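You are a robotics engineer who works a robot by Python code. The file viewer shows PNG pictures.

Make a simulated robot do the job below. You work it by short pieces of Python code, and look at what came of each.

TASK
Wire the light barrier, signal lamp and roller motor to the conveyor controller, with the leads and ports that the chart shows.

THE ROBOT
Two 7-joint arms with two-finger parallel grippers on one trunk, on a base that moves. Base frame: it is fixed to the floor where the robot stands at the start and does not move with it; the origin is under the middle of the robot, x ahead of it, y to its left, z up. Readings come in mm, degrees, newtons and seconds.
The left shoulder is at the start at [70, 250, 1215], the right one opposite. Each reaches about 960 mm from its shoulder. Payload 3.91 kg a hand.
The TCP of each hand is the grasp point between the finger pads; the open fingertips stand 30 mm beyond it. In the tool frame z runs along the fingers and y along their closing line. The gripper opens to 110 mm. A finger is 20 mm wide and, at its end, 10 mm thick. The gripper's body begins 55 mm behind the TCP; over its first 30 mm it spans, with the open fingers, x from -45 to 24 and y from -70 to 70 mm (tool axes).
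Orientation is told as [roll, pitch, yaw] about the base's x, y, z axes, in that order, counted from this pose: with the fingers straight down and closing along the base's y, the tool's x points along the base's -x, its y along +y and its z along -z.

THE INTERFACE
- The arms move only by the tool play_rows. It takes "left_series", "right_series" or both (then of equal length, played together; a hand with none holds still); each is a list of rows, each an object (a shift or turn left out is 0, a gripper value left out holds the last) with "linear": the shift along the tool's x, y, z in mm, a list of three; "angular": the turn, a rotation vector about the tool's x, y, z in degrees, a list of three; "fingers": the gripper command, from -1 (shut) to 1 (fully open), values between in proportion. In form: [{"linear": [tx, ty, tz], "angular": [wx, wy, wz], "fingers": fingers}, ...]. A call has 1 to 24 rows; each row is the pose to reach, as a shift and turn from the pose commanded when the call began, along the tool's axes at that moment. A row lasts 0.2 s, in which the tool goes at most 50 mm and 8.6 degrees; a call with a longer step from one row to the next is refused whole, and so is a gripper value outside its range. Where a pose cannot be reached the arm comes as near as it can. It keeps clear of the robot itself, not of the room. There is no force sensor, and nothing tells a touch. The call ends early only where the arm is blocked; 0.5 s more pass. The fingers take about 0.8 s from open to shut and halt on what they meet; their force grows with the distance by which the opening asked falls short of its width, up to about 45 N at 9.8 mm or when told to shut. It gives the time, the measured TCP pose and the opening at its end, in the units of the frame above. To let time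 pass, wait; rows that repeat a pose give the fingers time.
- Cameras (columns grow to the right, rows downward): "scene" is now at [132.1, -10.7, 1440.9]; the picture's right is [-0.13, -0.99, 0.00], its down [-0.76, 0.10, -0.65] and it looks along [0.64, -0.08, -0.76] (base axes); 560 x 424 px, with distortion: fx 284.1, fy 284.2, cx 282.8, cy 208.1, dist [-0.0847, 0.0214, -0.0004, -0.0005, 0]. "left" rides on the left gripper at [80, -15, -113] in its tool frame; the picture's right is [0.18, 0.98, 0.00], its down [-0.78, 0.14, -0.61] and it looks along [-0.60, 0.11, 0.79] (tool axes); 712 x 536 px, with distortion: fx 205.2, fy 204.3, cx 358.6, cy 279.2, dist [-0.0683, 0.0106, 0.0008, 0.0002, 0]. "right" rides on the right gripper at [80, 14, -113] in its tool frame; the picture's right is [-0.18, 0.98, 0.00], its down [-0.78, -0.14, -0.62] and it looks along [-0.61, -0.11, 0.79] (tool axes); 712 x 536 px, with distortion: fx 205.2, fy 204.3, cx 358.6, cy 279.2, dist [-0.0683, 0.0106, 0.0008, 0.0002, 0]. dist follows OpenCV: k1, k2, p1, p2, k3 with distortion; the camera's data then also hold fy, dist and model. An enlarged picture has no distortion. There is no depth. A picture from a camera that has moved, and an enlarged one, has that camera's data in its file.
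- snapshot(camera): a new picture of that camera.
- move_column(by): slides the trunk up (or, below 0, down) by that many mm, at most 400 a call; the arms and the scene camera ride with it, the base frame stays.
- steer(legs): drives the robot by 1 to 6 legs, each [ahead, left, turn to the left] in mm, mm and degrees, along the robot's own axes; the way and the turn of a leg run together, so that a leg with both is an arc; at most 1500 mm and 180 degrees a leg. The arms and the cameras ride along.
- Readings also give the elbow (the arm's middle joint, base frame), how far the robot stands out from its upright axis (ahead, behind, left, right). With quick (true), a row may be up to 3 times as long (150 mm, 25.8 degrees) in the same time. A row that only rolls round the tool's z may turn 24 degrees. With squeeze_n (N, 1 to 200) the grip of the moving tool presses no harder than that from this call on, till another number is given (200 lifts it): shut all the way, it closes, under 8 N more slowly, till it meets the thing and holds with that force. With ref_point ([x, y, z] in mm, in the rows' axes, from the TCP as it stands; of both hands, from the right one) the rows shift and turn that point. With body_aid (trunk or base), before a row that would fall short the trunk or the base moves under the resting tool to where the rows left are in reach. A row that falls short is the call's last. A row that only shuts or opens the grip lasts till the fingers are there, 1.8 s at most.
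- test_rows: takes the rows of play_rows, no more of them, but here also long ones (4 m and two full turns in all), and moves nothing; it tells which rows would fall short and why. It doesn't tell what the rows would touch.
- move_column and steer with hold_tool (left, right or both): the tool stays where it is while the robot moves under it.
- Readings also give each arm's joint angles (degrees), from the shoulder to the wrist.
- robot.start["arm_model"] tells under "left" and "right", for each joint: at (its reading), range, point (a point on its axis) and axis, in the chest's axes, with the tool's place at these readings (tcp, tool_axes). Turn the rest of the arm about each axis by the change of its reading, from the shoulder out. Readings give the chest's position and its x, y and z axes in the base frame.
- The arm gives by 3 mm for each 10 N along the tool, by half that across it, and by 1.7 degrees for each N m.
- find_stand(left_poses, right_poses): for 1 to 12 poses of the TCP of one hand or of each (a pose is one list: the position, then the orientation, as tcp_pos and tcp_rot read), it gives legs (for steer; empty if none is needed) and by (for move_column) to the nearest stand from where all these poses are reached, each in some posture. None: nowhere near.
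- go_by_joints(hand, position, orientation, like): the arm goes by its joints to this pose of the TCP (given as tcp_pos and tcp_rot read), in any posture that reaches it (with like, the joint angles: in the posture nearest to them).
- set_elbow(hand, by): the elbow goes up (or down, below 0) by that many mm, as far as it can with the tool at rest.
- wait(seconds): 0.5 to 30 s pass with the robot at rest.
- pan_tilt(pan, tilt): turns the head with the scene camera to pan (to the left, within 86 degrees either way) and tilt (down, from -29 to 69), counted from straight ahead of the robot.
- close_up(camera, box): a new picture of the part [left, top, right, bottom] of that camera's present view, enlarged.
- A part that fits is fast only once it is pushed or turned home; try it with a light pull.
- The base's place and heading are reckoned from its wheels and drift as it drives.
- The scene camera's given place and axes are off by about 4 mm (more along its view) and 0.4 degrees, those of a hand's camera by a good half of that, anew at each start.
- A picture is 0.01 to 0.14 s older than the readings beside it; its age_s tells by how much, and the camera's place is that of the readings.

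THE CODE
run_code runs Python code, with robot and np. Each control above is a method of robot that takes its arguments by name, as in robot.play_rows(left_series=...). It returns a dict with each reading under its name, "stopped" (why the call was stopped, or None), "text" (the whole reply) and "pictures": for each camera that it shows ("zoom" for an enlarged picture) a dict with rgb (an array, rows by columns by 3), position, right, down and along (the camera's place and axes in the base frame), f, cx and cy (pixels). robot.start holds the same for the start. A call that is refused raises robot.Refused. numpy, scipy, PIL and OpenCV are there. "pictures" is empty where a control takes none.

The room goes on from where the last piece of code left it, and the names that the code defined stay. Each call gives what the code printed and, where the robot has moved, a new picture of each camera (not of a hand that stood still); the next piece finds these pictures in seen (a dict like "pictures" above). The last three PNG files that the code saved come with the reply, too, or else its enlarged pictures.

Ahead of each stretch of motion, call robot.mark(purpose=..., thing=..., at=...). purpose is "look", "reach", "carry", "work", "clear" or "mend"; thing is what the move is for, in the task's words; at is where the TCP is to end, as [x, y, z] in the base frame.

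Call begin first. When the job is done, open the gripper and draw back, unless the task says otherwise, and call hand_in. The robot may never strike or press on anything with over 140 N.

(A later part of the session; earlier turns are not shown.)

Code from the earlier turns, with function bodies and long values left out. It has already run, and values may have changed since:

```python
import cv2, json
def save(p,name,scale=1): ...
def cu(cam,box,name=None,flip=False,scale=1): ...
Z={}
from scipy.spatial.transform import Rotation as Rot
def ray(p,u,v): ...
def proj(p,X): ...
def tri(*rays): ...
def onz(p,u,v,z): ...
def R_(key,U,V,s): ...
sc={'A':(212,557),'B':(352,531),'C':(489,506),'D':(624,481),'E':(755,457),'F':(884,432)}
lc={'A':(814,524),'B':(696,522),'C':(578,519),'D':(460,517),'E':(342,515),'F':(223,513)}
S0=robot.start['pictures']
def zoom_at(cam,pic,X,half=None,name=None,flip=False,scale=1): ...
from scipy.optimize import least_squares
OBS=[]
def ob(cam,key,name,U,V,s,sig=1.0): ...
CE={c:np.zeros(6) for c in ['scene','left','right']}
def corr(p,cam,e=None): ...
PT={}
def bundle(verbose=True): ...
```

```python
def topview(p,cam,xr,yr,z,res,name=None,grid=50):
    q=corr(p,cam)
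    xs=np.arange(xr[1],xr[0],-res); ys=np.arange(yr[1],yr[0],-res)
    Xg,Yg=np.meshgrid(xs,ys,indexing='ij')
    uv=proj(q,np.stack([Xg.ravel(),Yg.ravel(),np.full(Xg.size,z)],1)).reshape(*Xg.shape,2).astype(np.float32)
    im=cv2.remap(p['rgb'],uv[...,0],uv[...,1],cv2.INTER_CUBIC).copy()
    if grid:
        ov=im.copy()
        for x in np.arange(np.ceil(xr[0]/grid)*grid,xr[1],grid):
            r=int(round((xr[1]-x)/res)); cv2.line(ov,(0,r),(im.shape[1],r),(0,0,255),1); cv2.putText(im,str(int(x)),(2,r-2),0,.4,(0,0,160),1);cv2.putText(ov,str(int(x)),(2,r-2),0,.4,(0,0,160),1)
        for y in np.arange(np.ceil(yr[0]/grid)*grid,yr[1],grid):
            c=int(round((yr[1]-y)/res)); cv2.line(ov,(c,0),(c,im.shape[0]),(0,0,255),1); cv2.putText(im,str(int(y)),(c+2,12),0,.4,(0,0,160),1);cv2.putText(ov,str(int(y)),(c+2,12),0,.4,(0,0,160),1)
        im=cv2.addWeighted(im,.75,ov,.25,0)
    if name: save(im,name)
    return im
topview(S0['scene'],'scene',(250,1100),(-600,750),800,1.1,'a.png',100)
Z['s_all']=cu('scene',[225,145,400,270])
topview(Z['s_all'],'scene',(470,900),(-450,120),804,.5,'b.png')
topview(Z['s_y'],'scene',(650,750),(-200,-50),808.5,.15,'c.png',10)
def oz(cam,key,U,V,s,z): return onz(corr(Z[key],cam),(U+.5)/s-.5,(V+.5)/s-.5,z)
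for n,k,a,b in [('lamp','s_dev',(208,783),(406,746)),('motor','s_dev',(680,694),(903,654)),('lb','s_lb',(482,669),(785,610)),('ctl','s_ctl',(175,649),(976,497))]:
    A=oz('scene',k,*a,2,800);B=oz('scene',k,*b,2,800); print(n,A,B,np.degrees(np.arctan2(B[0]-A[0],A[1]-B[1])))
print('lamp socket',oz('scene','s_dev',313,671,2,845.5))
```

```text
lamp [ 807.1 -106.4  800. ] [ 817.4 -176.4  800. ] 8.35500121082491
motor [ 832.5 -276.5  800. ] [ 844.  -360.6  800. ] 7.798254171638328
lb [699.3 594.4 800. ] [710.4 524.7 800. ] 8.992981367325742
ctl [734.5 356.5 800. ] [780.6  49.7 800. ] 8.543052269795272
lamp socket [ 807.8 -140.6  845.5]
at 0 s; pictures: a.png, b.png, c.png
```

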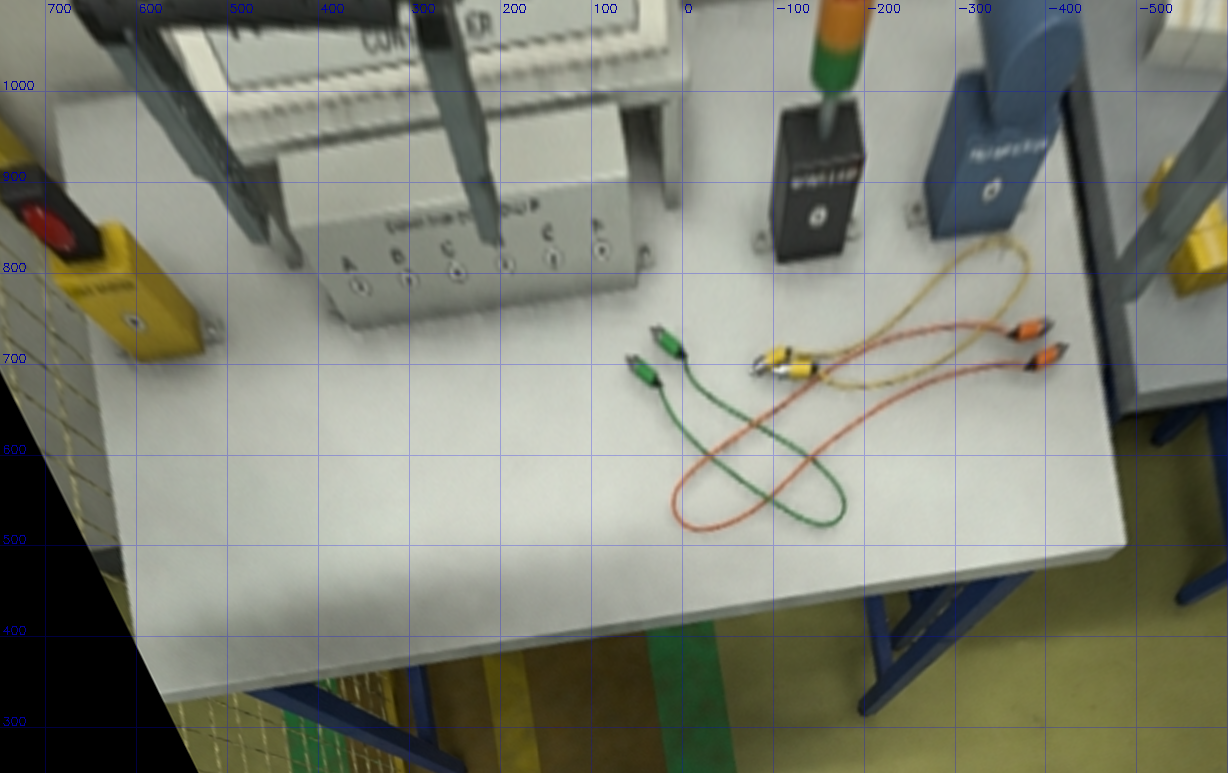

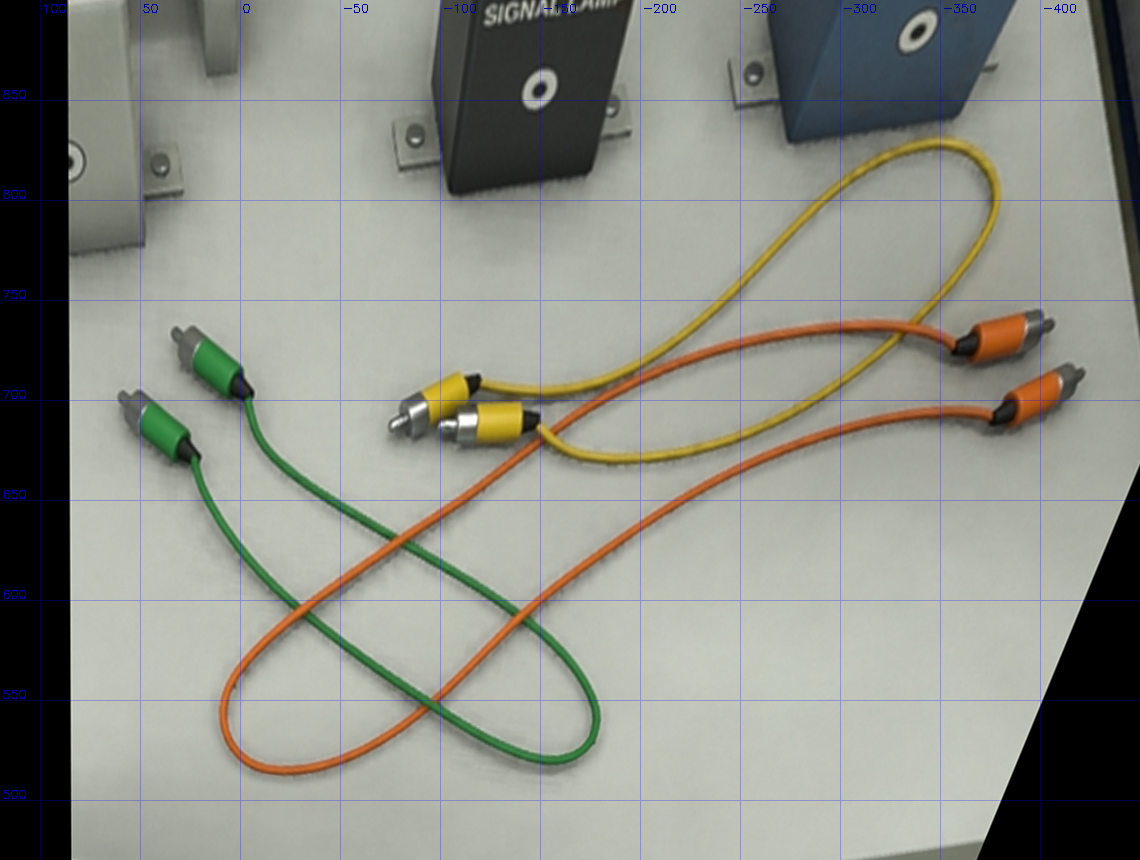

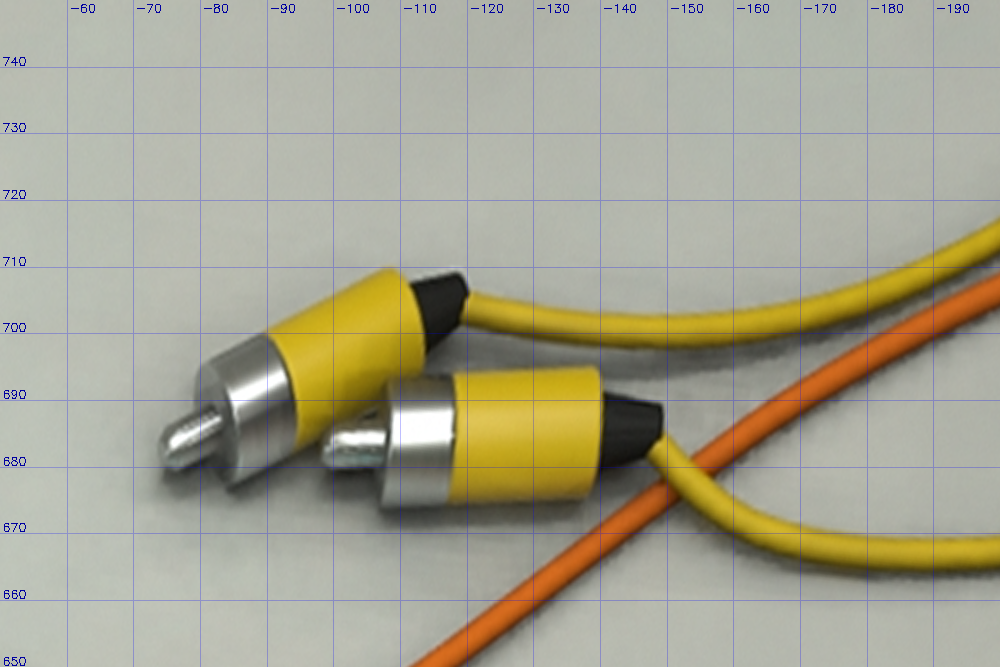

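```python
AM=robot.start['arm_model']
R0=np.diag([-1.,1,-1])
def rpy2R(r): return Rot.from_euler('xyz',r,degrees=True).as_matrix()@R0
def R2rpy(R): return Rot.from_matrix(R@R0.T).as_euler('xyz',degrees=True)
def Rg(yaw,tilt): return rpy2R([0,-tilt,yaw])
print(np.round(Rg(0,30),2).tolist())
def fk(h,q,full=False):
    m=AM[h];R=np.eye(3);t=np.zeros(3);pts=[];axs=[]
    for i in range(7):
        p=np.array(m['point'][i]);a=np.array(m['axis'][i]);a=a/np.linalg.norm(a)
        pts.append(R@p+t);axs.append(R@a)
        Ri=Rot.from_rotvec(a*np.radians(q[i]-m['at'][i])).as_matrix()
        t=R@(p-Ri@p)+t;R=R@Ri
    P=R@np.array(m['tcp'])+t;T=R@np.array(m['tool_axes']).T
    return (P,T,np.array(pts),np.array(axs)) if full else (P,T)
def ik(h,P,T,q0,it=60,center=.0):
    rg=np.array(AM[h]['range']);q=np.array(q0,float);mid=rg.mean(1);hw=(rg[:,1]-rg[:,0])/2
    for k in range(it):
        p,t,pts,axs=fk(h,q,True)
        e=np.r_[(P-p)/300,Rot.from_matrix(T@t.T).as_rotvec()]
        J=np.vstack([np.cross(axs,p-pts).T/300,axs.T])
        Jp=J.T@np.linalg.inv(J@J.T+1e-3*np.eye(6))
        dq=Jp@e
        if k<it-8: dq+=(np.eye(7)-Jp@J)@(-center*((q-mid)/hw)**5)
        n=np.abs(dq).max()
        if n>.3:dq*=.3/n
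        q=np.clip(q+np.degrees(dq),rg[:,0],rg[:,1])
        if center==0 and np.abs(e).max()<1e-4:break
    p,t=fk(h,q)
    return q,np.linalg.norm(P-p)+5*np.degrees(Rot.from_matrix(T@t.T).magnitude()),np.min(np.minimum(q-rg[:,0],rg[:,1]-q))
YAW=8.7
PT['L']=np.array([808.5,-140.7,845.5])
def dirv(y): return np.array([np.cos(np.radians(y)),np.sin(np.radians(y)),0])
def gp(c,yaw,tilt=30): 
    R=Rg(yaw,tilt); return np.array(c,float)-R[:,2]*24,R
poses={'Y2':gp([684,-127,808],92),'Y1':gp([695,-100,808],117),'O1':gp([729,-377,808],-73),'O2':gp([698,-394,808],-62),'G1':gp([681,38,808],51),'G2':gp([711,12,808],51)}
for k in ['B','D','F','L','M','LB']: poses[k]=gp(PT[k]-dirv(YAW)*19,YAW)
def chk(h,k,st):
    P,T=poses[k];Rz=Rot.from_euler('z',st[2],degrees=True).as_matrix()
    Pc=Rz.T@(P-np.array([st[0],st[1],1214.5+st[3]]))-[3.5,-1.5,0];Tc=Rz.T@T
    # continue from the start posture
    q=np.array(AM[h]['at']);p0,t0=fk(h,q);rv=Rot.from_matrix(Tc@t0.T).as_rotvec()
    for a in np.linspace(0,1,6)[1:]:
        q,e,m=ik(h,p0+(Pc-p0)*a,Rot.from_rotvec(rv*a).as_matrix()@t0,q,it=18 if a<1 else 40,center=.3)
    return q,e,m
for st in [(0,0,0,0),(130,0,0,0),(130,0,0,-100),(130,-80,0,-100),(130,80,8,-100)]:
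    print(st)
    for h,ks in [('left',['Y2','Y1','B','LB','G1','F','D']),('right',['Y2','Y1','B','O1','D','G1','F','G2','L','O2','M','LB'])]:
        print('  ',h,' '.join('%s:%s'%(k,(lambda r:'%d'%r[2] if r[1]<2 else 'X%d'%r[1])(chk(h,k,st))) for k in ks))
pl=corr(S0['left'],'left')
print('fence foot',[onz(pl,u,v,0) for u,v in [(466,130),(500,10),(490,135),(525,5)]])
print('base front',[onz(pl,u,v,z) for u,v,z in [(345,90,250),(345,90,100)]])
```

```text
[[-0.87, 0.0, 0.5], [0.0, 1.0, 0.0], [-0.5, 0.0, -0.87]]
(0, 0, 0, 0)
   left Y2:X171 Y1:X153 B:35 LB:25 G1:27 F:39 D:36
   right Y2:X739 Y1:X879 B:X811 O1:X277 D:X679 G1:X431 F:X556 G2:X424 L:X327 O2:X201 M:X233 LB:X1219
(130, 0, 0, 0)
   left Y2:2 Y1:4 B:24 LB:35 G1:27 F:30 D:26
   right Y2:X591 Y1:X766 B:X776 O1:X132 D:X627 G1:X369 F:X485 G2:X343 L:X199 O2:X74 M:X50 LB:X1223
(130, 0, 0, -100)
   left Y2:4 Y1:7 B:25 LB:28 G1:26 F:37 D:29
   right Y2:X467 Y1:X661 B:X701 O1:1 D:X546 G1:X248 F:X394 G2:X220 L:X66 O2:5 M:7 LB:X1152
(130, -80, 0, -100)
   left Y2:15 Y1:15 B:26 LB:13 G1:26 F:33 D:28
   right Y2:X386 Y1:X611 B:X829 O1:X66 D:X674 G1:X374 F:X521 G2:X343 L:X191 O2:0 M:1 LB:X1281
(130, 80, 8, -100)
   left Y2:X318 Y1:X333 B:32 LB:32 G1:11 F:27 D:40
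   right Y2:X479 Y1:X666 B:X463 O1:13 D:X305 G1:X3 F:X145 G2:1 L:10 O2:20 M:21 LB:X913
fence foot [array([299.8, 694. ,   0. ]), array([-121.,  641.,    0.]), array([292.3, 831.6,   0. ]), array([-151.5,  734. ,    0. ])]
base front [array([286. ,  68.7, 250. ]), array([270.1,  58.3, 100. ])]
at 0 s; pictures: none, as the robot has not moved
```

```python
ST=dict(robot.start)
def cur(h): return np.array(ST[h+'_tcp_pos'],float),rpy2R(ST[h+'_tcp_rot'])
def row(P0,T0,P,T,f=None):
    d={'linear':(T0.T@(np.array(P)-P0)).tolist(),'angular':np.degrees(Rot.from_matrix(T0.T@T).as_rotvec()).tolist()}
    if f is not None:d['fingers']=float(f)
    return d
def test(h,plist):
    P0,T0=cur(h)
    r=robot.test_rows(**{h+'_series':[row(P0,T0,P,T) for P,T in plist]}); return r['text']
def up(p,dz): return (p[0]+[0,0,dz],p[1])
for h,ks in [('right',['Y2']),('right',['O1']),('right',['M']),('right',['D']),('left',['Y2']),('left',['Y1'])]:
    print(h,ks,test(h,[up(poses[ks[0]],100),poses[ks[0]]]))
def pl_(k): return [*poses[k][0].round(1).tolist(),*R2rpy(poses[k][1]).round(1).tolist()]
print(robot.find_stand(left_poses=[pl_(k) for k in ['Y2','Y1','B','LB','G1','F']],right_poses=[pl_(k) for k in ['O1','D','G2','L','O2','M']])['text'])
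print(robot.find_stand(right_poses=[pl_(k) for k in ['Y2','B','O1','D','G2','L','O2','M']])['text'])
```

```text
right ['Y2'] right hand would fall short: row 1, 2 (row 1: joint 1, 7 at its end (1 is at the shoulder); short by 189.0 mm and 45.0 degrees; another posture of the arm reaches the last pose; with body_aid the robot looks for a place from which the rows are in reach)
right ['O1'] right hand would fall short: row 1, 2 (row 1: joint 1, 2 at its end (1 is at the shoulder); short by 64.0 mm and 12.0 degrees; another posture of the arm reaches the last pose; with body_aid the robot looks for a place from which the rows are in reach)
right ['M'] right hand would fall short: row 1, 2 (row 1: joint 1, 2 at its end (1 is at the shoulder); short by 37.0 mm and 2.0 degrees; another posture of the arm reaches the last pose; with body_aid the robot looks for a place from which the rows are in reach)
right ['D'] right hand would fall short: row 1, 2 (row 1: joint 1, 2 at its end (1 is at the shoulder); short by 364.0 mm and 19.0 degrees; another posture of the arm reaches the last pose; with body_aid the robot looks for a place from which the rows are in reach)
left ['Y2'] left hand would fall short: row 1, 2 (row 1: joint 2 at its end (1 is at the shoulder); short by 32.0 mm and 7.0 degrees; no clear posture reaches the last pose from here; it does with the base 100.0 mm ahead and 0.0 to the left and the trunk moved by -150.0; with body_aid the robot looks for a place from which the rows are in reach)
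left ['Y1'] left hand would fall short: row 1, 2 (row 1: joint 2 at its end (1 is at the shoulder); short by 44.0 mm and 13.0 degrees; no clear posture reaches the last pose from here; it does with the base 71.0 mm ahead and -71.0 to the left and the trunk moved by -150.0; with body_aid the robot looks for a place from which the rows are in reach)
legs: [[225.0, -75.0, 0.0]]
by: 0.0
legs: [[150.0, 75.0, 0.0]]
by: 0.0
at 0 s; pictures: scene
```

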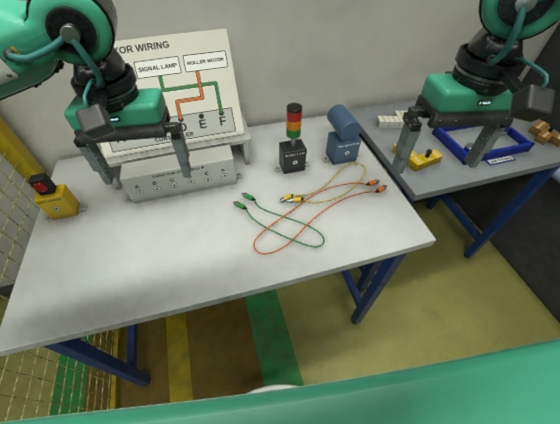

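```python
pL,tL,ptsL,_=fk('left',AM['left']['at'],True)
Mi=np.diag([1,-1,1.])
rng=np.random.default_rng(0)
sols=[]
for i in range(14):
    q0=np.array([100,42,rng.choice([-80,80]),117,rng.choice([-75,75]),rng.choice([-100,100]),rng.uniform(-150,150)])
    q,e,m=ik('right',Mi@pL,Mi@tL@Mi,q0,it=50,center=.3)
    if e<2: print(q,m,fk('right',q,True)[2][3])
```

```text
[114.3  42.5 -95.8 117.  110.6 -91.5  73.9] 23.543981758699715 [ 347.5 -505.4  126.3]
[112.3  42.7 -93.4 117.  109.8 -92.9  74.5] 22.060950373513876 [ 350.9 -505.9  117. ]
[ 115.2   42.5  -96.9  117.   -69.    90.8 -106.3] 24.241837608397617 [ 345.8 -505.   130.7]
[ 115.5   42.4  -97.2  117.   -68.9   90.6 -106.4] 24.43563217002435 [ 345.4 -504.9  131.9]
at 0 s; pictures: none, as the robot has not moved
```

```python
QN={'left':np.array(AM['left']['at']),'right':np.array([100.6,42,-79.6,117,-74.8,101.8,-102.6])}
def tochest(P,T,st):
    Rz=Rot.from_euler('z',st[2],degrees=True).as_matrix()
    return Rz.T@(P-np.array([st[0],st[1],1214.5+st[3]]))-[3.5,-1.5,0],Rz.T@T
def chk(h,k,st,q=None):
    Pc,Tc=tochest(*(poses[k] if isinstance(k,str) else k),st)
    q=QN[h].copy() if q is None else q;p0,t0=fk(h,q);rv=Rot.from_matrix(Tc@t0.T).as_rotvec()
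    for a in np.linspace(0,1,6)[1:]:
        q,e,m=ik(h,p0+(Pc-p0)*a,Rot.from_rotvec(rv*a).as_matrix()@t0,q,it=14 if a<1 else 30,center=.3)
    return q,e,m
for st in [(100,-70,0,-150),(140,-80,0,-120),(150,-110,0,-150),(130,-120,8.7,-150)]:
    print(st)
    for h,ks in [('left',['Y2','Y1','B','LB','G1','F']),('right',['Y2','B','O1','D','G1','F','G2','L','O2','M'])]:
        print('  ',h,' '.join('%s:%s'%(k,(lambda r:'%d'%r[2] if r[1]<2 else 'X%d'%r[1])(chk(h,k,st))) for k in ks))
st=(140,-80,0,-120)
for h,ks in [('left',['Y2','Y1','B','LB']),('right',['O1','D','G2','M'])]:
    for k in ks:
        q,e,m=chk(h,k,st); print(h,k,q,'elbow',fk(h,q,True)[2][3]+[st[0],st[1],1214.5+st[3]])
```

```text
(100, -70, 0, -150)
   left Y2:13 Y1:12 B:30 LB:13 G1:26 F:37
   right Y2:X210 B:X147 O1:22 D:7 G1:35 F:21 G2:28 L:45 O2:23 M:39
(140, -80, 0, -120)
   left Y2:15 Y1:15 B:24 LB:13 G1:25 F:30
   right Y2:X185 B:X148 O1:22 D:6 G1:35 F:20 G2:37 L:40 O2:22 M:39
(150, -110, 0, -150)
   left Y2:18 Y1:16 B:23 LB:6 G1:24 F:27
   right Y2:X158 B:X221 O1:21 D:2 G1:31 F:16 G2:35 L:40 O2:21 M:37
(130, -120, 8.7, -150)
   left Y2:10 Y1:12 B:34 LB:5 G1:27 F:37
   right Y2:X147 B:X82 O1:18 D:11 G1:37 F:25 G2:39 L:36 O2:18 M:33
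left Y2 [  96.    -7.3 -114.1   75.6  -81.6   97.4   -8.4] elbow [ 599.2  101.7 1129.1]
left Y1 [  94.5   -3.6 -113.7   69.9  -73.1   99.2    6.8] elbow [ 603.5  126.8 1119.4]
left B [  82.    68.3  -91.2  119.4 -124.2   70.3 -113.6] elbow [ 371.1  534.6 1071.6]
left LB [  67.6   92.4  -78.2  100.3 -101.6   51.2 -158.7] elbow [ 210.   570.9 1097.6]
right O1 [  95.6   40.5 -113.2  104.9 -110.8   92.7  -40.4] elbow [ 521.2 -575.7 1119.3]
right D [  91.8  -16.2 -102.6   70.5 -114.3   73.4  -95.2] elbow [ 584.7 -199.4 1103.9]
right G2 [  90.6   16.3 -106.2  102.  -114.3   51.  -134.7] elbow [ 595.5 -423.2 1094.8]
right M [  88.1   49.8  -97.3  104.3 -117.2   62.3 -126.3] elbow [ 479.1 -622.4 1084.4]
at 0 s; pictures: none, as the robot has not moved
```

```python
pr=corr(S0['right'],'right');ps=corr(S0['scene'],'scene')
print('dark wall foot',[onz(pr,u,v,0) for u,v in [(90,90),(150,150),(230,230)]],[onz(ps,u,v,0) for u,v in [(492,245),(555,325)]])
def onface(cam,key,U,V,s,X0,off=0):
    o,d=ray(corr(Z[key],cam),(U+.5)/s-.5,(V+.5)/s-.5);n=dirv(YAW);return o+d*((X0-o)@n+off)/(d@n)
print('ctl top',onface('scene','s_ctl',948,303,2,PT['F']),'lamp box top',onface('scene','s_dev',425,543,2,PT['L']),'motor box top',onface('scene','s_dev',955,455,2,PT['M']),'motor cyl',onface('scene','s_dev',800,462,2,PT['M']),onface('scene','s_dev',880,270,2,PT['M']))
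print('lamp top',onface('scene','s_dev',307,127,2,PT['L'],28),'LB box top',onface('scene','s_lb',590,392,2,PT['LB']))
print('LB sensor',tri(ray(corr(Z['s_lb'],'scene'),358/2,195/2),ray(corr(Z['l_lb'],'left'),540/1.5,635/1.5)))
print('shelf leg foot',oz('scene','s_ctl',1050,350,2,800),'ctl rear top',oz('scene','s_ctl',922,195,2,905))
for P,yw,tl in [((490,-450,1230),-73,15),((480,-430,1220),-50,15)]:
    q,e,m=chk('right',(np.array(P,float),Rg(yw,tl)),(0,0,0,0)); print(q,e,m,fk('right',q,True)[2][3])
```

```text
dark wall foot [array([  -89.8, -1544.2,     0. ]), array([  194.8, -1446.1,     0. ]), array([  747.2, -1242.2,     0. ])] [array([  873.2, -1436.2,     0. ]), array([  364.4, -1490.5,     0. ])]
ctl top [779.   48.  903.6] lamp box top [ 813.9 -175.7  889.8] motor box top [ 840.9 -358.6  888.1] motor cyl [ 832.3 -302.   896.6] [ 834.3 -315.1  965.1]
lamp top [ 836.1 -135.8 1023.4] LB box top [706.7 520.6 887.2]
LB sensor (array([715.5, 539.3, 946.1]), [0.7, 0.7])
shelf leg foot [867.5  15.7 800. ] ctl rear top [843.4  57.1 905. ]
[ 127.8   70.  -104.4  109.7  -85.2  111.3  -70.9] 1.776658744990127e-13 3.746774184450345 [ 191.6 -618.7   92.2]
[123.5  72.8 -98.4 115.4 -86.1 107.7 -89.8] 3.557053640257244e-13 7.338056272255599 [ 182.2 -625.7   74.4]
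at 0 s; pictures: none, as the robot has not moved
```

```python
def upd(r,show=True):
    for k,v in r.items():
        if k not in('pictures','text'): ST[k]=v
    if show: print('t',r.get('time'),'stopped',r.get('stopped'),'| L',ST['left_tcp_pos'],ST['left_tcp_rot'],ST['left_grip_width'],'| R',ST['right_tcp_pos'],ST['right_tcp_rot'],ST['right_grip_width'])
    return r
robot.mark(purpose='reach',thing='plug of the yellow lead',at=[684,-130,835])
r=upd(robot.steer(legs=[[115,-70,0]]))
r=upd(robot.move_column(by=-150));print(r['text'])
```

```text
t 1.9 stopped None | L [594.9, 83.1, 1165.7] [0.1, 0.2, 0.1] 109.9 | R [534.2, -349.4, 1194.1] [-0.1, 0.0, 0.0] 109.6
t 4.3 stopped None | L [593.8, 82.5, 1015.6] [0.0, 0.2, 0.1] 109.9 | R [534.9, -348.7, 1044.9] [-0.1, 0.0, 0.0] 109.6
time: 4.3
left_tcp_pos: [593.8, 82.5, 1015.6]
left_tcp_rot: [0.0, 0.2, 0.1]
left_grip_width: 109.9
left_joint angles: [100.8, 41.9, -79.6, 116.8, -74.7, 101.8, -102.7]
left_elbow: [493.4, 432.0, 1127.8]
right_tcp_pos: [534.9, -348.7, 1044.9]
right_tcp_rot: [-0.1, 0.0, 0.0]
right_grip_width: 109.6
right_joint angles: [-20.2, 129.0, 37.2, 126.2, -54.1, 77.5, -128.3]
right_elbow: [293.7, -623.4, 1307.6]
trunk travel left (down, up): [-500.0, 440.0]
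robot x, y, heading: [116.7, -67.2, -0.2]
stands out: [523.0, 290.0, 576.0, 639.0]
chest position: [121.5, -71.1, 1064.6]
chest axes: [[1.0, 0.0, -0.003], [0.0, 1.0, 0.0003], [0.003, -0.0003, 1.0]]
head pan, tilt: [-7.5, 49.6]
at 4 s; pictures: scene, right, left
```

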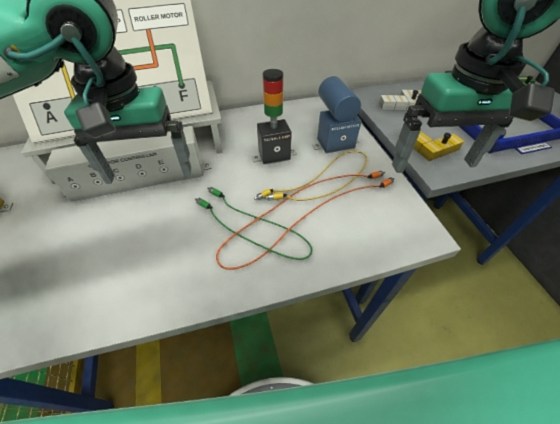

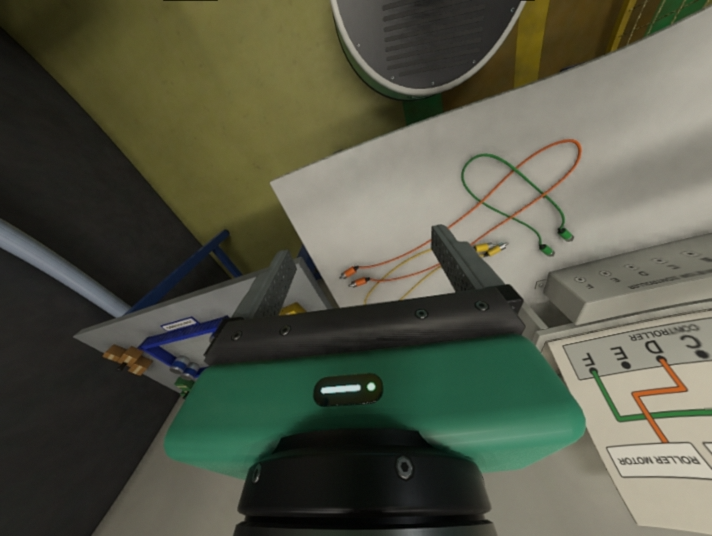

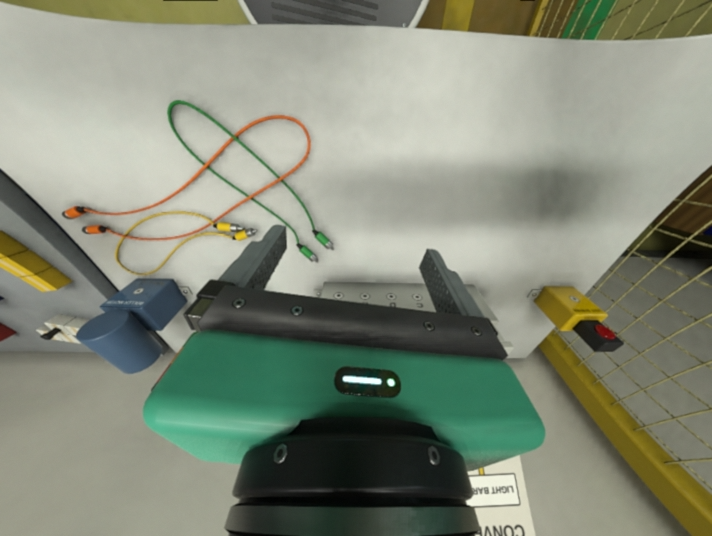

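```python
def find_sock(cam,pic,name,z=None,X0=None,ret=False):
    X0=PT[name] if X0 is None else X0
    if z is None: z=zoom_at(cam,corr(pic,cam),X0)
    q=corr(z,cam);n=dirv(YAW);a=dirv(YAW-90);b=np.array([0,0,-1.])
    g=np.arange(-22,22.01,.15);A,B=np.meshgrid(g,g)
    Xs=X0+A[...,None]*a+B[...,None]*b
    uv=proj(q,Xs.reshape(-1,3)).reshape(*A.shape,2).astype(np.float32)
    im=cv2.remap(z['rgb'],uv[...,0],uv[...,1],cv2.INTER_CUBIC)
    gr=cv2.cvtColor(im,cv2.COLOR_RGB2GRAY).astype(np.float32)
    t=np.arange(-8,8.01,.15);r=np.hypot(*np.meshgrid(t,t))
    tp=np.clip((r-3.0)/.8+.5,0,1).astype(np.float32);mask=(r<7).astype(np.float32)
    k=(tp-(tp*mask).sum()/mask.sum())*mask
    c=cv2.filter2D(gr,-1,k)/np.sqrt((k*k).sum())
    m1=cv2.filter2D(gr,-1,mask);m2=cv2.filter2D(gr*gr,-1,mask)
    ncc=c/np.sqrt(np.maximum(m2-m1*m1/mask.sum(),1)+mask.sum()*9)
    ncc[:45]=ncc[-45:]=0;ncc[:,:45]=ncc[:,-45:]=0
    i,j=np.unravel_index(ncc.argmax(),ncc.shape)
    ca,cb=g[j],g[i]
    for _ in range(3):
        rr=np.hypot(A-ca,B-cb);wh=np.median(gr[(rr>5)&(rr<7)]);dk=np.median(gr[rr<1.8])
        w=np.clip(((wh-gr)/(wh-dk+1e-6)-.25)/.5,0,1)*(rr<5.5);ca,cb=(w*A).sum()/w.sum(),(w*B).sum()/w.sum()
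    X=X0+ca*a+cb*b;u,v=proj(q,X)
    im=im.copy();cv2.circle(im,(int(round((ca+22)/.15)),int(round((cb+22)/.15))),int(9.5/.15),(255,0,0),1);cv2.putText(im,'%s %s %.2f'%(cam,name,ncc.max()),(3,14),0,.5,(255,0,255),1)
    return dict(z=z,u=u,v=v,X=X,ncc=float(ncc.max()),im=im,rad=np.sqrt(w.sum()*.15**2/np.pi),d=(ca,cb))
def sheet(ims,name,n=5):
    h=max(i.shape[0] for i in ims);w=max(i.shape[1] for i in ims);n=min(n,len(ims))
    S=np.zeros((h*((len(ims)+n-1)//n),w*n,3),np.uint8)
    for k,i in enumerate(ims): S[k//n*h:k//n*h+i.shape[0],k%n*w:k%n*w+i.shape[1]]=i
    save(S,name)
S1=dict(seen)
F1=[]
for cam,ks in [('scene',['A','B','C','D','E','F','L','M']),('left',['C','D','E','F','LB','M']),('right',['C','D','E','F'])]:
    for k in ks:
        f=find_sock(cam,S1[cam],k);F1.append((cam,k,f));print(cam,k,np.array(f['d']),round(f['ncc'],2),round(f['rad'],2))
sheet([f['im'] for _,_,f in F1],'a.png',6)
Z['l1_y']=zoom_at('left',S1['left'],[690,-125,807],name='b.png',scale=1.5)
Z['r1_y']=zoom_at('right',S1['right'],[690,-60,807],name='c.png',scale=1.5)
```

```text
scene A [ 2.5 -1. ] 0.92 3.49
scene B [ 2.  -0.9] 0.93 3.48
scene C [ 1.9 -1.1] 0.92 3.49
scene D [ 1.7 -0.9] 0.92 3.47
scene E [ 1.4 -0.8] 0.92 3.49
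scene F [ 8.7 -7. ] 0.53 4.34
scene L [ 0.7 -0.4] 0.93 3.45
scene M [ 0.1 -0.8] 0.94 3.43
left C [ 4.1 -4.1] 0.94 3.44
left D [ 3.4 -4.1] 0.93 3.43
left E [ 2.8 -4.2] 0.93 3.44
left F [ 2.1 -4.2] 0.94 3.42
left LB [ 7.4 -3.2] 0.93 3.43
left M [-3.2 -5.1] 0.95 3.36
right C [ 3.5 -1.4] 0.92 3.49
right D [ 3.2 -1.3] 0.92 3.5
right E [ 2.9 -1.4] 0.92 3.5
right F [ 2.7 -1.5] 0.93 3.47
at 4 s; pictures: a.png, b.png, c.png
```

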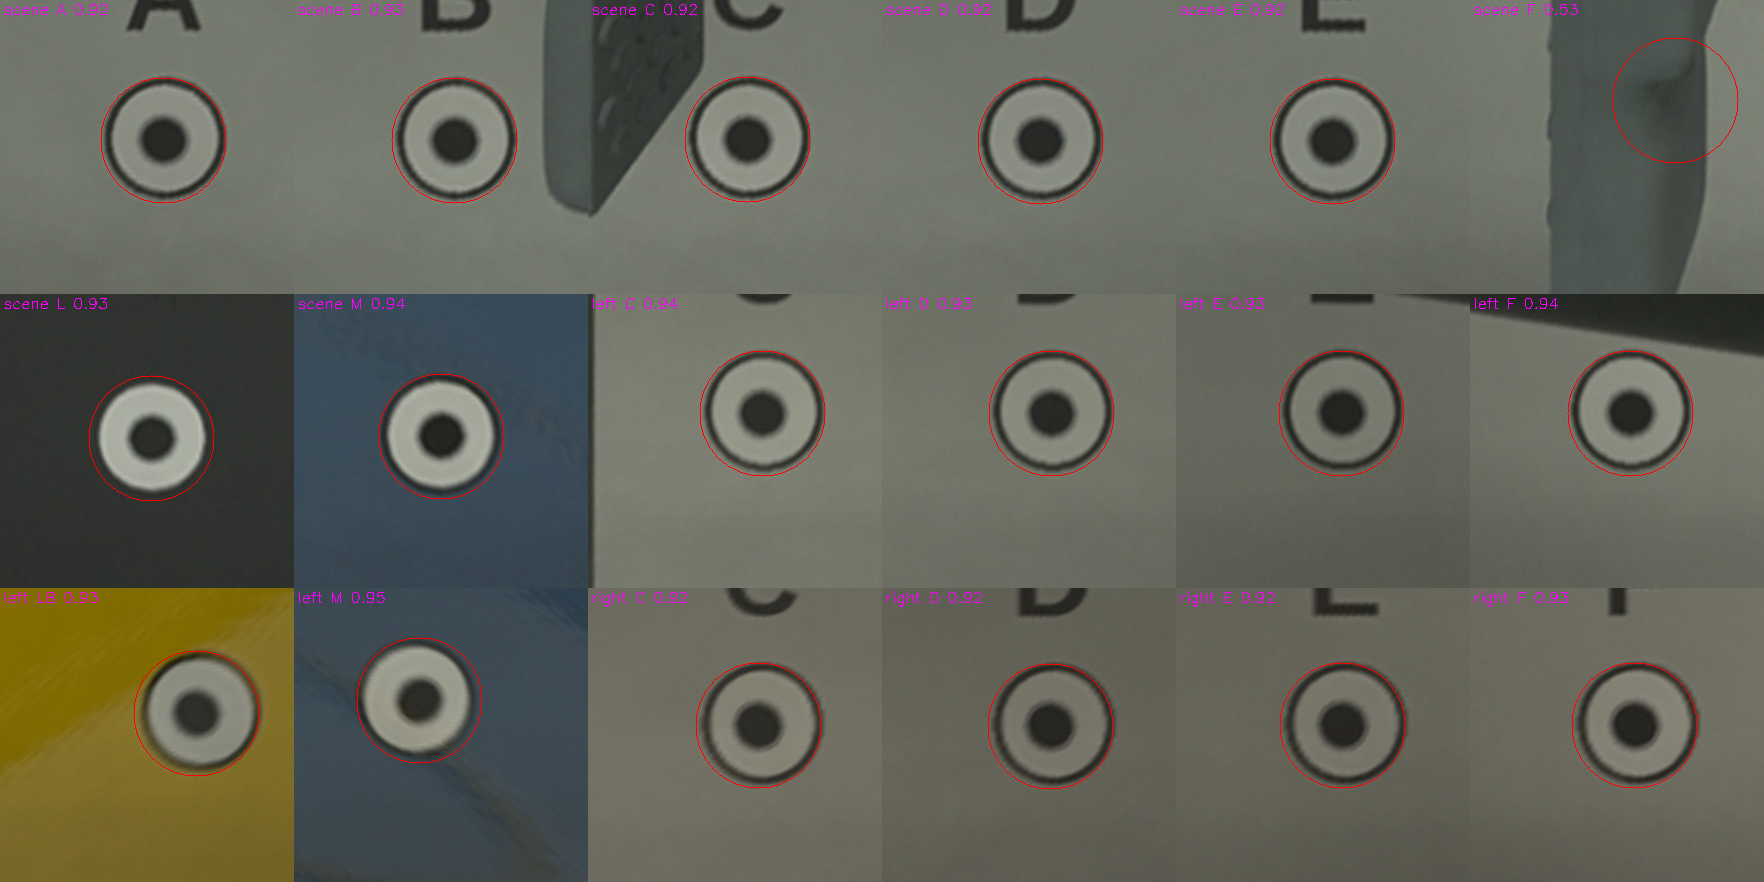

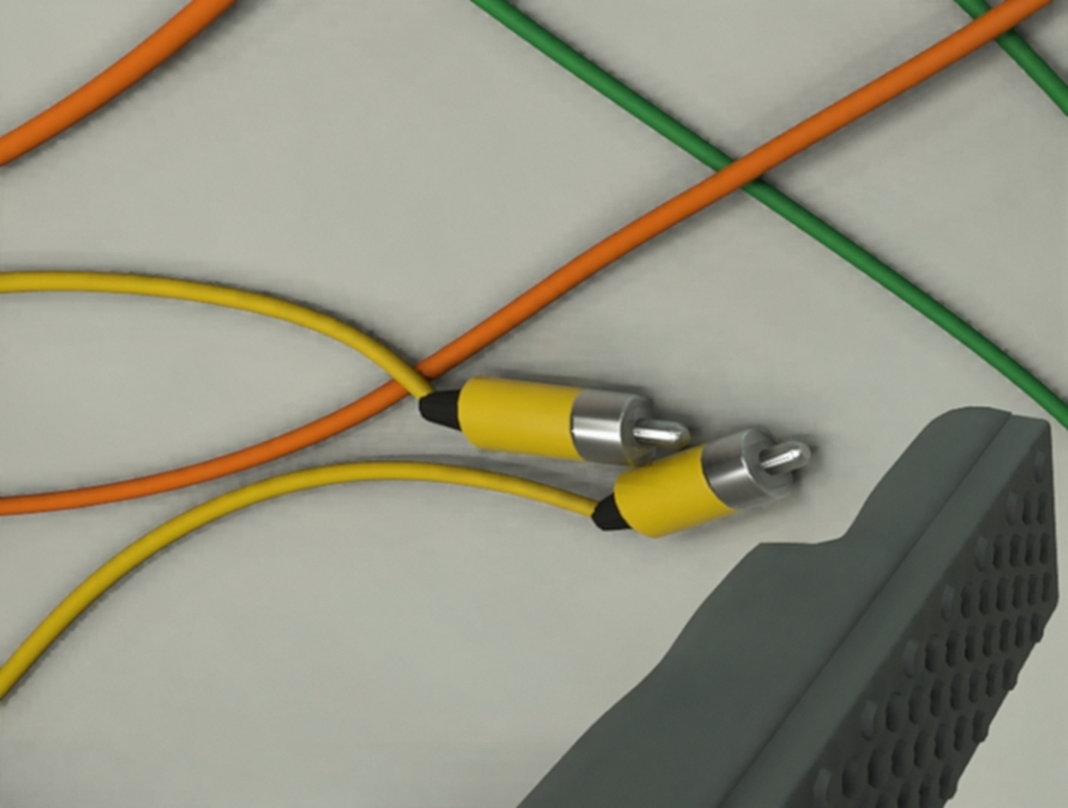

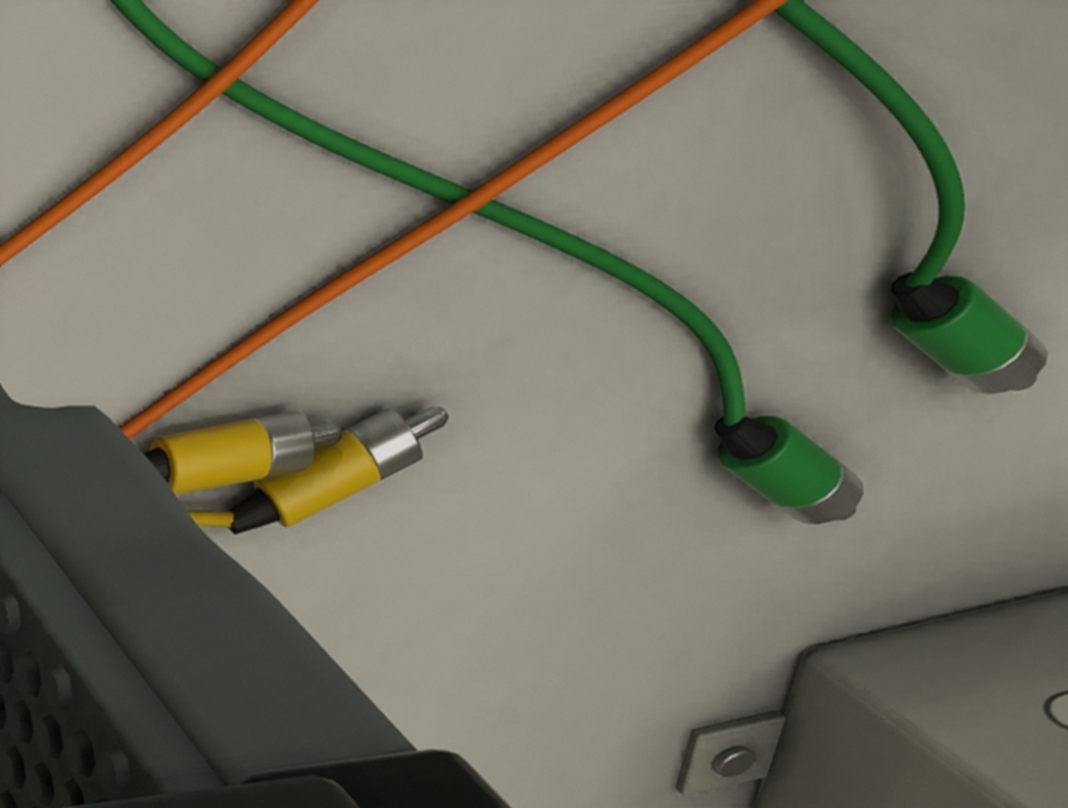

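```python
OLD=list(OBS)
OB2=[] # (shot, cam, pic, name, u, v, sig)
def nrgb(p): return {k:v for k,v in p.items() if k!='rgb'}
def addob(shot,cam,z,name,u,v,sig=0.5): OB2.append((shot,cam,nrgb(z),name,float(u),float(v),sig))
for cam,p,n,u,v,s_ in OLD:
    if n[0].islower(): addob('0'+cam,cam,p,n,u,v,1.5)
for cam,key,ks in [('scene','s_ctl','ABCDEF'),('left','l_ctl','ABCDEF'),('right','r_ctl','ABCDE'),('scene','s_dev',['L','M']),('scene','s_lb',['LB']),('left','l_lb',['LB']),('right','r_lb',['LB']),('left','l_pl',['M'])]:
    for k in ks:
        f=find_sock(cam,None,k,z=Z[key]); addob('0'+cam,cam,f['z'],k,f['u'],f['v'])
for cam,k,f in F1:
    if f['ncc']>.85: addob('1'+cam,cam,f['z'],k,f['u'],f['v'])
def addpx(shot,cam,key,name,U,V,s,sig=1.5): addob(shot,cam,Z[key],name,(U+.5)/s-.5,(V+.5)/s-.5,sig)
addpx('1left','left','l1_y','y2b',424,404,1.5,2);addpx('1left','left','l1_y','y1b',597,513,1.5,2);addpx('1right','right','r1_y','y1b',234,522,1.5,2);addpx('1right','right','r1_y','g1b',914,283,1.5,3)
SE={}
def bundle(verbose=True):
    cams=['scene','left','right']
    names=sorted({o[3] for o in OB2}-set('ABCDEF'))
    names=[n for n in names if len({o[0] for o in OB2 if o[3]==n})>=2]
    obs=[o for o in OB2 if o[3] in names or o[3] in set('ABCDEF')]
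    shots=sorted({o[0] for o in obs})
    x0=list(np.concatenate([CE[c] for c in cams]))+[*PT['A'],8.7,50]+[0,0,0]
    for n in names: x0+=list(PT[n] if n in PT else tri(*[ray(o[2],o[4],o[5]) for o in obs if o[3]==n])[0])
    ns=len(x0);x0+=[0]*(6*len(shots))
    A=np.array([corr(o[2],o[1],np.zeros(6))[k] for o in obs for k in('right','down','along')]).reshape(-1,3,3).transpose(0,2,1)
    O=np.array([o[2]['position'] for o in obs],float);ff=np.array([o[2]['f'] for o in obs]);cc=np.array([[o[2]['cx'],o[2]['cy']] for o in obs]);uv=np.array([o[4:6] for o in obs]);sg=np.array([o[6] for o in obs])
    ci=np.array([cams.index(o[1]) for o in obs]);si=np.array([shots.index(o[0]) for o in obs]);old=np.array([o[0] in('0scene','0left','0right') for o in obs])
    alln=list('ABCDEF')+names;pi=np.array([alln.index(o[3]) for o in obs])
    def pts(x):
        a=np.radians(x[21]);return np.vstack([x[18:21]+np.arange(6)[:,None]*x[22]*np.array([np.sin(a),-np.cos(a),0]),x[26:ns].reshape(-1,3)])
    def res(x):
        P=pts(x);X=P[pi].copy()
        X[old]=Rot.from_euler('z',x[25],degrees=True).apply(X[old])+[x[23],x[24],0]
        se=x[ns:].reshape(-1,6);e=x[:18].reshape(3,6)[ci]+se[si]
        c=np.einsum('nij,ni->nj',A,X-O)-e[:,:3]
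        c=Rot.from_rotvec(np.radians(e[:,3:])).inv().apply(c)
        r=((c[:,:2]/c[:,2:]*ff[:,None]+cc-uv)/sg[:,None]).ravel()
        zs=np.array([P[alln.index(n),2] for n in ['g1b','g1t','y1b','o1b','o2b']]);zk=np.array([P[alln.index(n),2] for n in ['A','L','M','LB']])
        return np.r_[r,x[:18]/[3,3,5,.3,.3,.3,2,2,3,.25,.25,.25,2,2,3,.25,.25,.25],x[23:26]/[3,3,.4],(se/[.35,.35,.35,.07,.07,.07]).ravel(),(zs-zs.mean())/.7,(zk-zk.mean())/.5,(x[22]-50)/.3]
    s=least_squares(res,np.array(x0,float),loss='soft_l1',f_scale=2)
    x=s.x;CE.update({c:x[6*i:6*i+6] for i,c in enumerate(cams)});PT.update(dict(zip(alln,pts(x))));SE.update(dict(zip(shots,x[ns:].reshape(-1,6))))
    sd=np.sqrt(np.diag(np.linalg.inv(s.jac.T@s.jac)))
    if verbose:
        print('rms %.2f yaw %.2f pitch %.2f'%(np.sqrt(np.mean(s.fun**2)),x[21],x[22]),'sdA',sd[18:21],'drift',np.round(x[23:26],2).tolist())
        for i,c in enumerate(cams): print(c,np.round(CE[c],2).tolist(),'sd',np.round(sd[6*i:6*i+6],2).tolist())
        print({n:PT[n].round(1).tolist() for n in alln if verbose>1 or n[0].isupper()})
    return s
s=bundle(2)
print({k:np.round(v,2).tolist() for k,v in SE.items()})
```

```text
rms 0.40 yaw 8.71 pitch 49.80 sdA [2.5 2.2 2.4] drift [-2.53, 0.78, -0.0]
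scene [-0.32, 0.27, 3.49, -0.12, 0.19, -0.49] sd [1.77, 2.19, 2.23, 0.18, 0.15, 0.14]
left [1.15, 0.08, -1.18, -0.07, -0.19, 0.16] sd [1.53, 1.63, 2.16, 0.19, 0.12, 0.15]
right [-1.14, 0.32, 0.47, -0.08, 0.18, 0.04] sd [1.6, 1.67, 2.17, 0.18, 0.14, 0.14]
{'A': [739.9, 325.4, 845.5], 'B': [747.4, 276.2, 845.5], 'C': [755.0, 227.0, 845.5], 'D': [762.5, 177.7, 845.5], 'E': [770.0, 128.5, 845.5], 'F': [777.6, 79.3, 845.5], 'L': [811.6, -142.1, 845.5], 'LB': [704.3, 556.8, 845.5], 'M': [838.6, -319.0, 845.6], 'g1b': [671.0, 21.1, 808.5], 'g1t': [700.7, 57.2, 808.4], 'o1b': [726.4, -357.6, 808.5], 'o2b': [691.8, -376.3, 808.4], 'x1': [551.1, -95.0, 804.1], 'x2': [595.0, -142.1, 804.2], 'x3': [597.8, -32.2, 804.0], 'y1b': [707.9, -120.4, 808.9], 'y2b': [688.4, -149.9, 809.4]}
{'0left': [-0.02, 0.14, -0.02, -0.04, -0.07, -0.03], '0right': [-0.02, -0.03, -0.0, 0.0, 0.02, -0.02], '0scene': [-0.01, 0.05, -0.01, -0.03, 0.01, -0.01], '1left': [0.06, -0.14, 0.0, 0.03, 0.05, 0.05], '1right': [-0.01, 0.04, 0.01, -0.01, -0.01, 0.03], '1scene': [0.0, -0.04, 0.02, 0.02, 0.0, -0.01]}
at 4 s; pictures: none, as the robot has not moved
```

```python
from scipy.ndimage import map_coordinates
DIM=dict(r=7.5,L=22.,col=10.,pin=10.)
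def axis_(yaw,pitch): 
    y,p=np.radians([yaw,pitch]);return np.array([np.cos(y)*np.cos(p),np.sin(y)*np.cos(p),np.sin(p)])
def frame_(u):
    a=np.cross([0,0,1.],u);a/=np.linalg.norm(a);return a,np.cross(u,a)
def chroma(rgb,col):
    f=cv2.GaussianBlur(rgb.astype(np.float32),(0,0),.7);R,G,B=f[...,0],f[...,1],f[...,2]
    Rl,Gl,Bl=R,G,B
    return {'y':np.minimum(Rl,Gl*1.15)-Bl*1.12,'o':Rl-np.maximum(Gl,Bl)*1.05,'g':Gl-np.maximum(Rl,Bl)*1.04}[col]
def outline(c,u,cam_pos,r,L,n=14):
    # c: centre of the coloured body. returns 3D outline points, a neighbour along the outline, kind
    a,b=frame_(u);w=cam_pos-c;wp=w-u*(w@u);d=np.linalg.norm(wp);e1=wp/d;e2=np.cross(u,e1);al=np.arccos(min(1,r/d))
    P=[];Q=[];K=[]
    for sg in(1,-1):
        o=r*(np.cos(al)*e1+sg*np.sin(al)*e2)
        for s in np.linspace(-L/2+2,L/2-1,n): P.append(c+o+u*s);Q.append(c+o+u*(s+.3));K.append(0)
    for t in np.linspace(-al*.85,al*.85,n):
        for s,k in((L/2,1),(-L/2,2)):
            tt=t
            if k==2 and w@u<-L/2: continue
            f=lambda t:c+u*s+r*(np.cos(t)*e1+np.sin(t)*e2)
            P.append(f(tt));Q.append(f(tt+.03));K.append(k)
    if w@u<-L/2:
        for t in list(np.linspace(al+.1,al+.55,4))+list(-np.linspace(al+.1,al+.55,4)):
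            f=lambda t:c-u*L/2+(r-.3)*(np.cos(t)*e1+np.sin(t)*e2)
            P.append(f(t));Q.append(f(t+.03));K.append(2)
    return np.array(P),np.array(Q),np.array(K)
def fitplug(views,col,x0,free=(0,1,3),prior=None,fitdim=False,rng_mm=(3,2,1.2,.8),keep=None,its=None):
    # x=[cx,cy,cz,yaw,pitch,r,L]
    x=np.array(list(x0)+[DIM['r'],DIM['L']],float)[:7];free=list(free)+([5,6] if fitdim else [])
    V=[(corr(z,cam),chroma(z['rgb'],col)) for cam,z in views]
    for rg in rng_mm:
        data=[]
        for vi,(q,ch) in enumerate(V):
            P,Q,K=outline(x[:3],axis_(x[3],x[4]),q['position'],x[5],x[6]);p=proj(q,P);t=proj(q,Q)-p;t/=np.linalg.norm(t,axis=1)[:,None]
            nn=np.stack([t[:,1],-t[:,0]],1);cc=proj(q,x[:3]);nn*=np.sign(((p-cc)*nn).sum(1))[:,None]
            sc_=np.linalg.norm(proj(q,x[:3]+q['right'])-cc)
            ds=np.arange(-rg*sc_-2,rg*sc_+2.01,.25);pts=p[:,None]+ds[None,:,None]*nn[:,None]
            pr_=map_coordinates(ch,[pts[...,1],pts[...,0]],order=1,mode='nearest')
            g=-(pr_[:,8:]-pr_[:,:-8]);j=g.argmax(1);gm=g.max(1);e=ds[4:-4][j]
            ok=(gm>max(5,.25*np.percentile(gm,70)))&(j>0)&(j<g.shape[1]-1)&(pr_[:,-1]<.5*pr_[:,0]+3)
            if keep is not None: ok&=keep(P,K,x,vi)
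            data.append((q,p+e[:,None]*nn,nn,ok,sc_,len(P)))
        def res(v):
            y=x.copy();y[free]=v;r=[]
            for q,e,nn,ok,sc_,n in data:
                P,_,_=outline(y[:3],axis_(y[3],y[4]),q['position'],y[5],y[6])
                r+=list((((proj(q,P)-e)*nn).sum(1)/sc_/.2)[ok]) if len(P)==n else [5]*ok.sum()
            if prior is not None: r+=list(prior(y))
            return np.array(r)
        s=least_squares(res,x[free],loss='cauchy');x[free]=s.x
    ims=[]
    for (cam,z),(q,e,nn,ok,sc_,n) in zip(views,data): ims.append(drawplug(z,cam,x,e[ok]))
    return x,ims,np.median(np.abs(s.fun))*.2,[int(d[3].sum()) for d in data]
def drawplug(z,cam,x,pts=None,size=440,ext=34):
    q=corr(z,cam);u=axis_(x[3],x[4]);a,b=frame_(u);c=np.array(x[:3]);r,L=x[5],x[6]
    cc=proj(q,c+u*5);sc_=max(np.linalg.norm(proj(q,c+u*5+q[k])-cc) for k in('right','down'));k=size/(2*ext*sc_)
    M=np.array([[k,0,size/2-k*cc[0]],[0,k,size/2-k*cc[1]]]);im=cv2.warpAffine(z['rgb'],M,(size,size),flags=cv2.INTER_CUBIC)
    T=lambda X:((np.atleast_2d(proj(q,X))@M[:,:2].T+M[:,2])*16).astype(np.int32)
    t=np.linspace(0,2*np.pi,40)[:,None]
    f0=L/2+DIM['col']
    for s,rr in[(-L/2,r),(L/2,r),(f0,r),(f0,2.5),(f0+DIM['pin']-2.5,2.5)]: cv2.polylines(im,[T(c+u*s+rr*(np.cos(t)*a+np.sin(t)*b))],True,(0,80,255),1,cv2.LINE_AA,4)
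    cv2.polylines(im,[T(np.array([c-u*(L/2+10),c+u*(f0+DIM['pin'])]))],False,(255,0,255),1,cv2.LINE_AA,4)
    if pts is not None:
        for p in pts@M[:,:2].T+M[:,2]: cv2.circle(im,(int(round(p[0])),int(round(p[1]))),1,(255,0,0),-1)
    return im
PL={'G1':[684,37,808,51,0],'G2':[714,11,808,51,0],'O1':[732,-378,808,-73,0],'O2':[701,-395,808,-62,0],'Y2':[688,-130,808.5,92,0],'Y1':[699,-103,808.5,117,0]}
ims=[]
for k in ['G1','G2','O2']:
    vs=[(c,zoom_at(c,S1[c],PL[k][:3])) for c in ['scene','left','right']]
    x,im,e,n=fitplug(vs,k[0].lower(),PL[k],free=(0,1,2,3,4),fitdim=True);print(k,np.round(x,2).tolist(),round(e,2),n);ims+=im;PL[k]=x[:5]
sheet(ims,'a.png',3)
```

```text
G1 [683.04, 35.72, 808.0, 50.17, -0.47, 7.25, 21.79] 0.14 [50, 50, 50]
G2 [714.57, 9.24, 808.05, 49.94, -0.59, 7.22, 21.87] 0.14 [50, 48, 50]
O2 [700.23, -394.54, 807.6, -63.04, -0.08, 7.31, 21.54] 0.1 [50, 46, 50]
at 4 s; pictures: a.png
```

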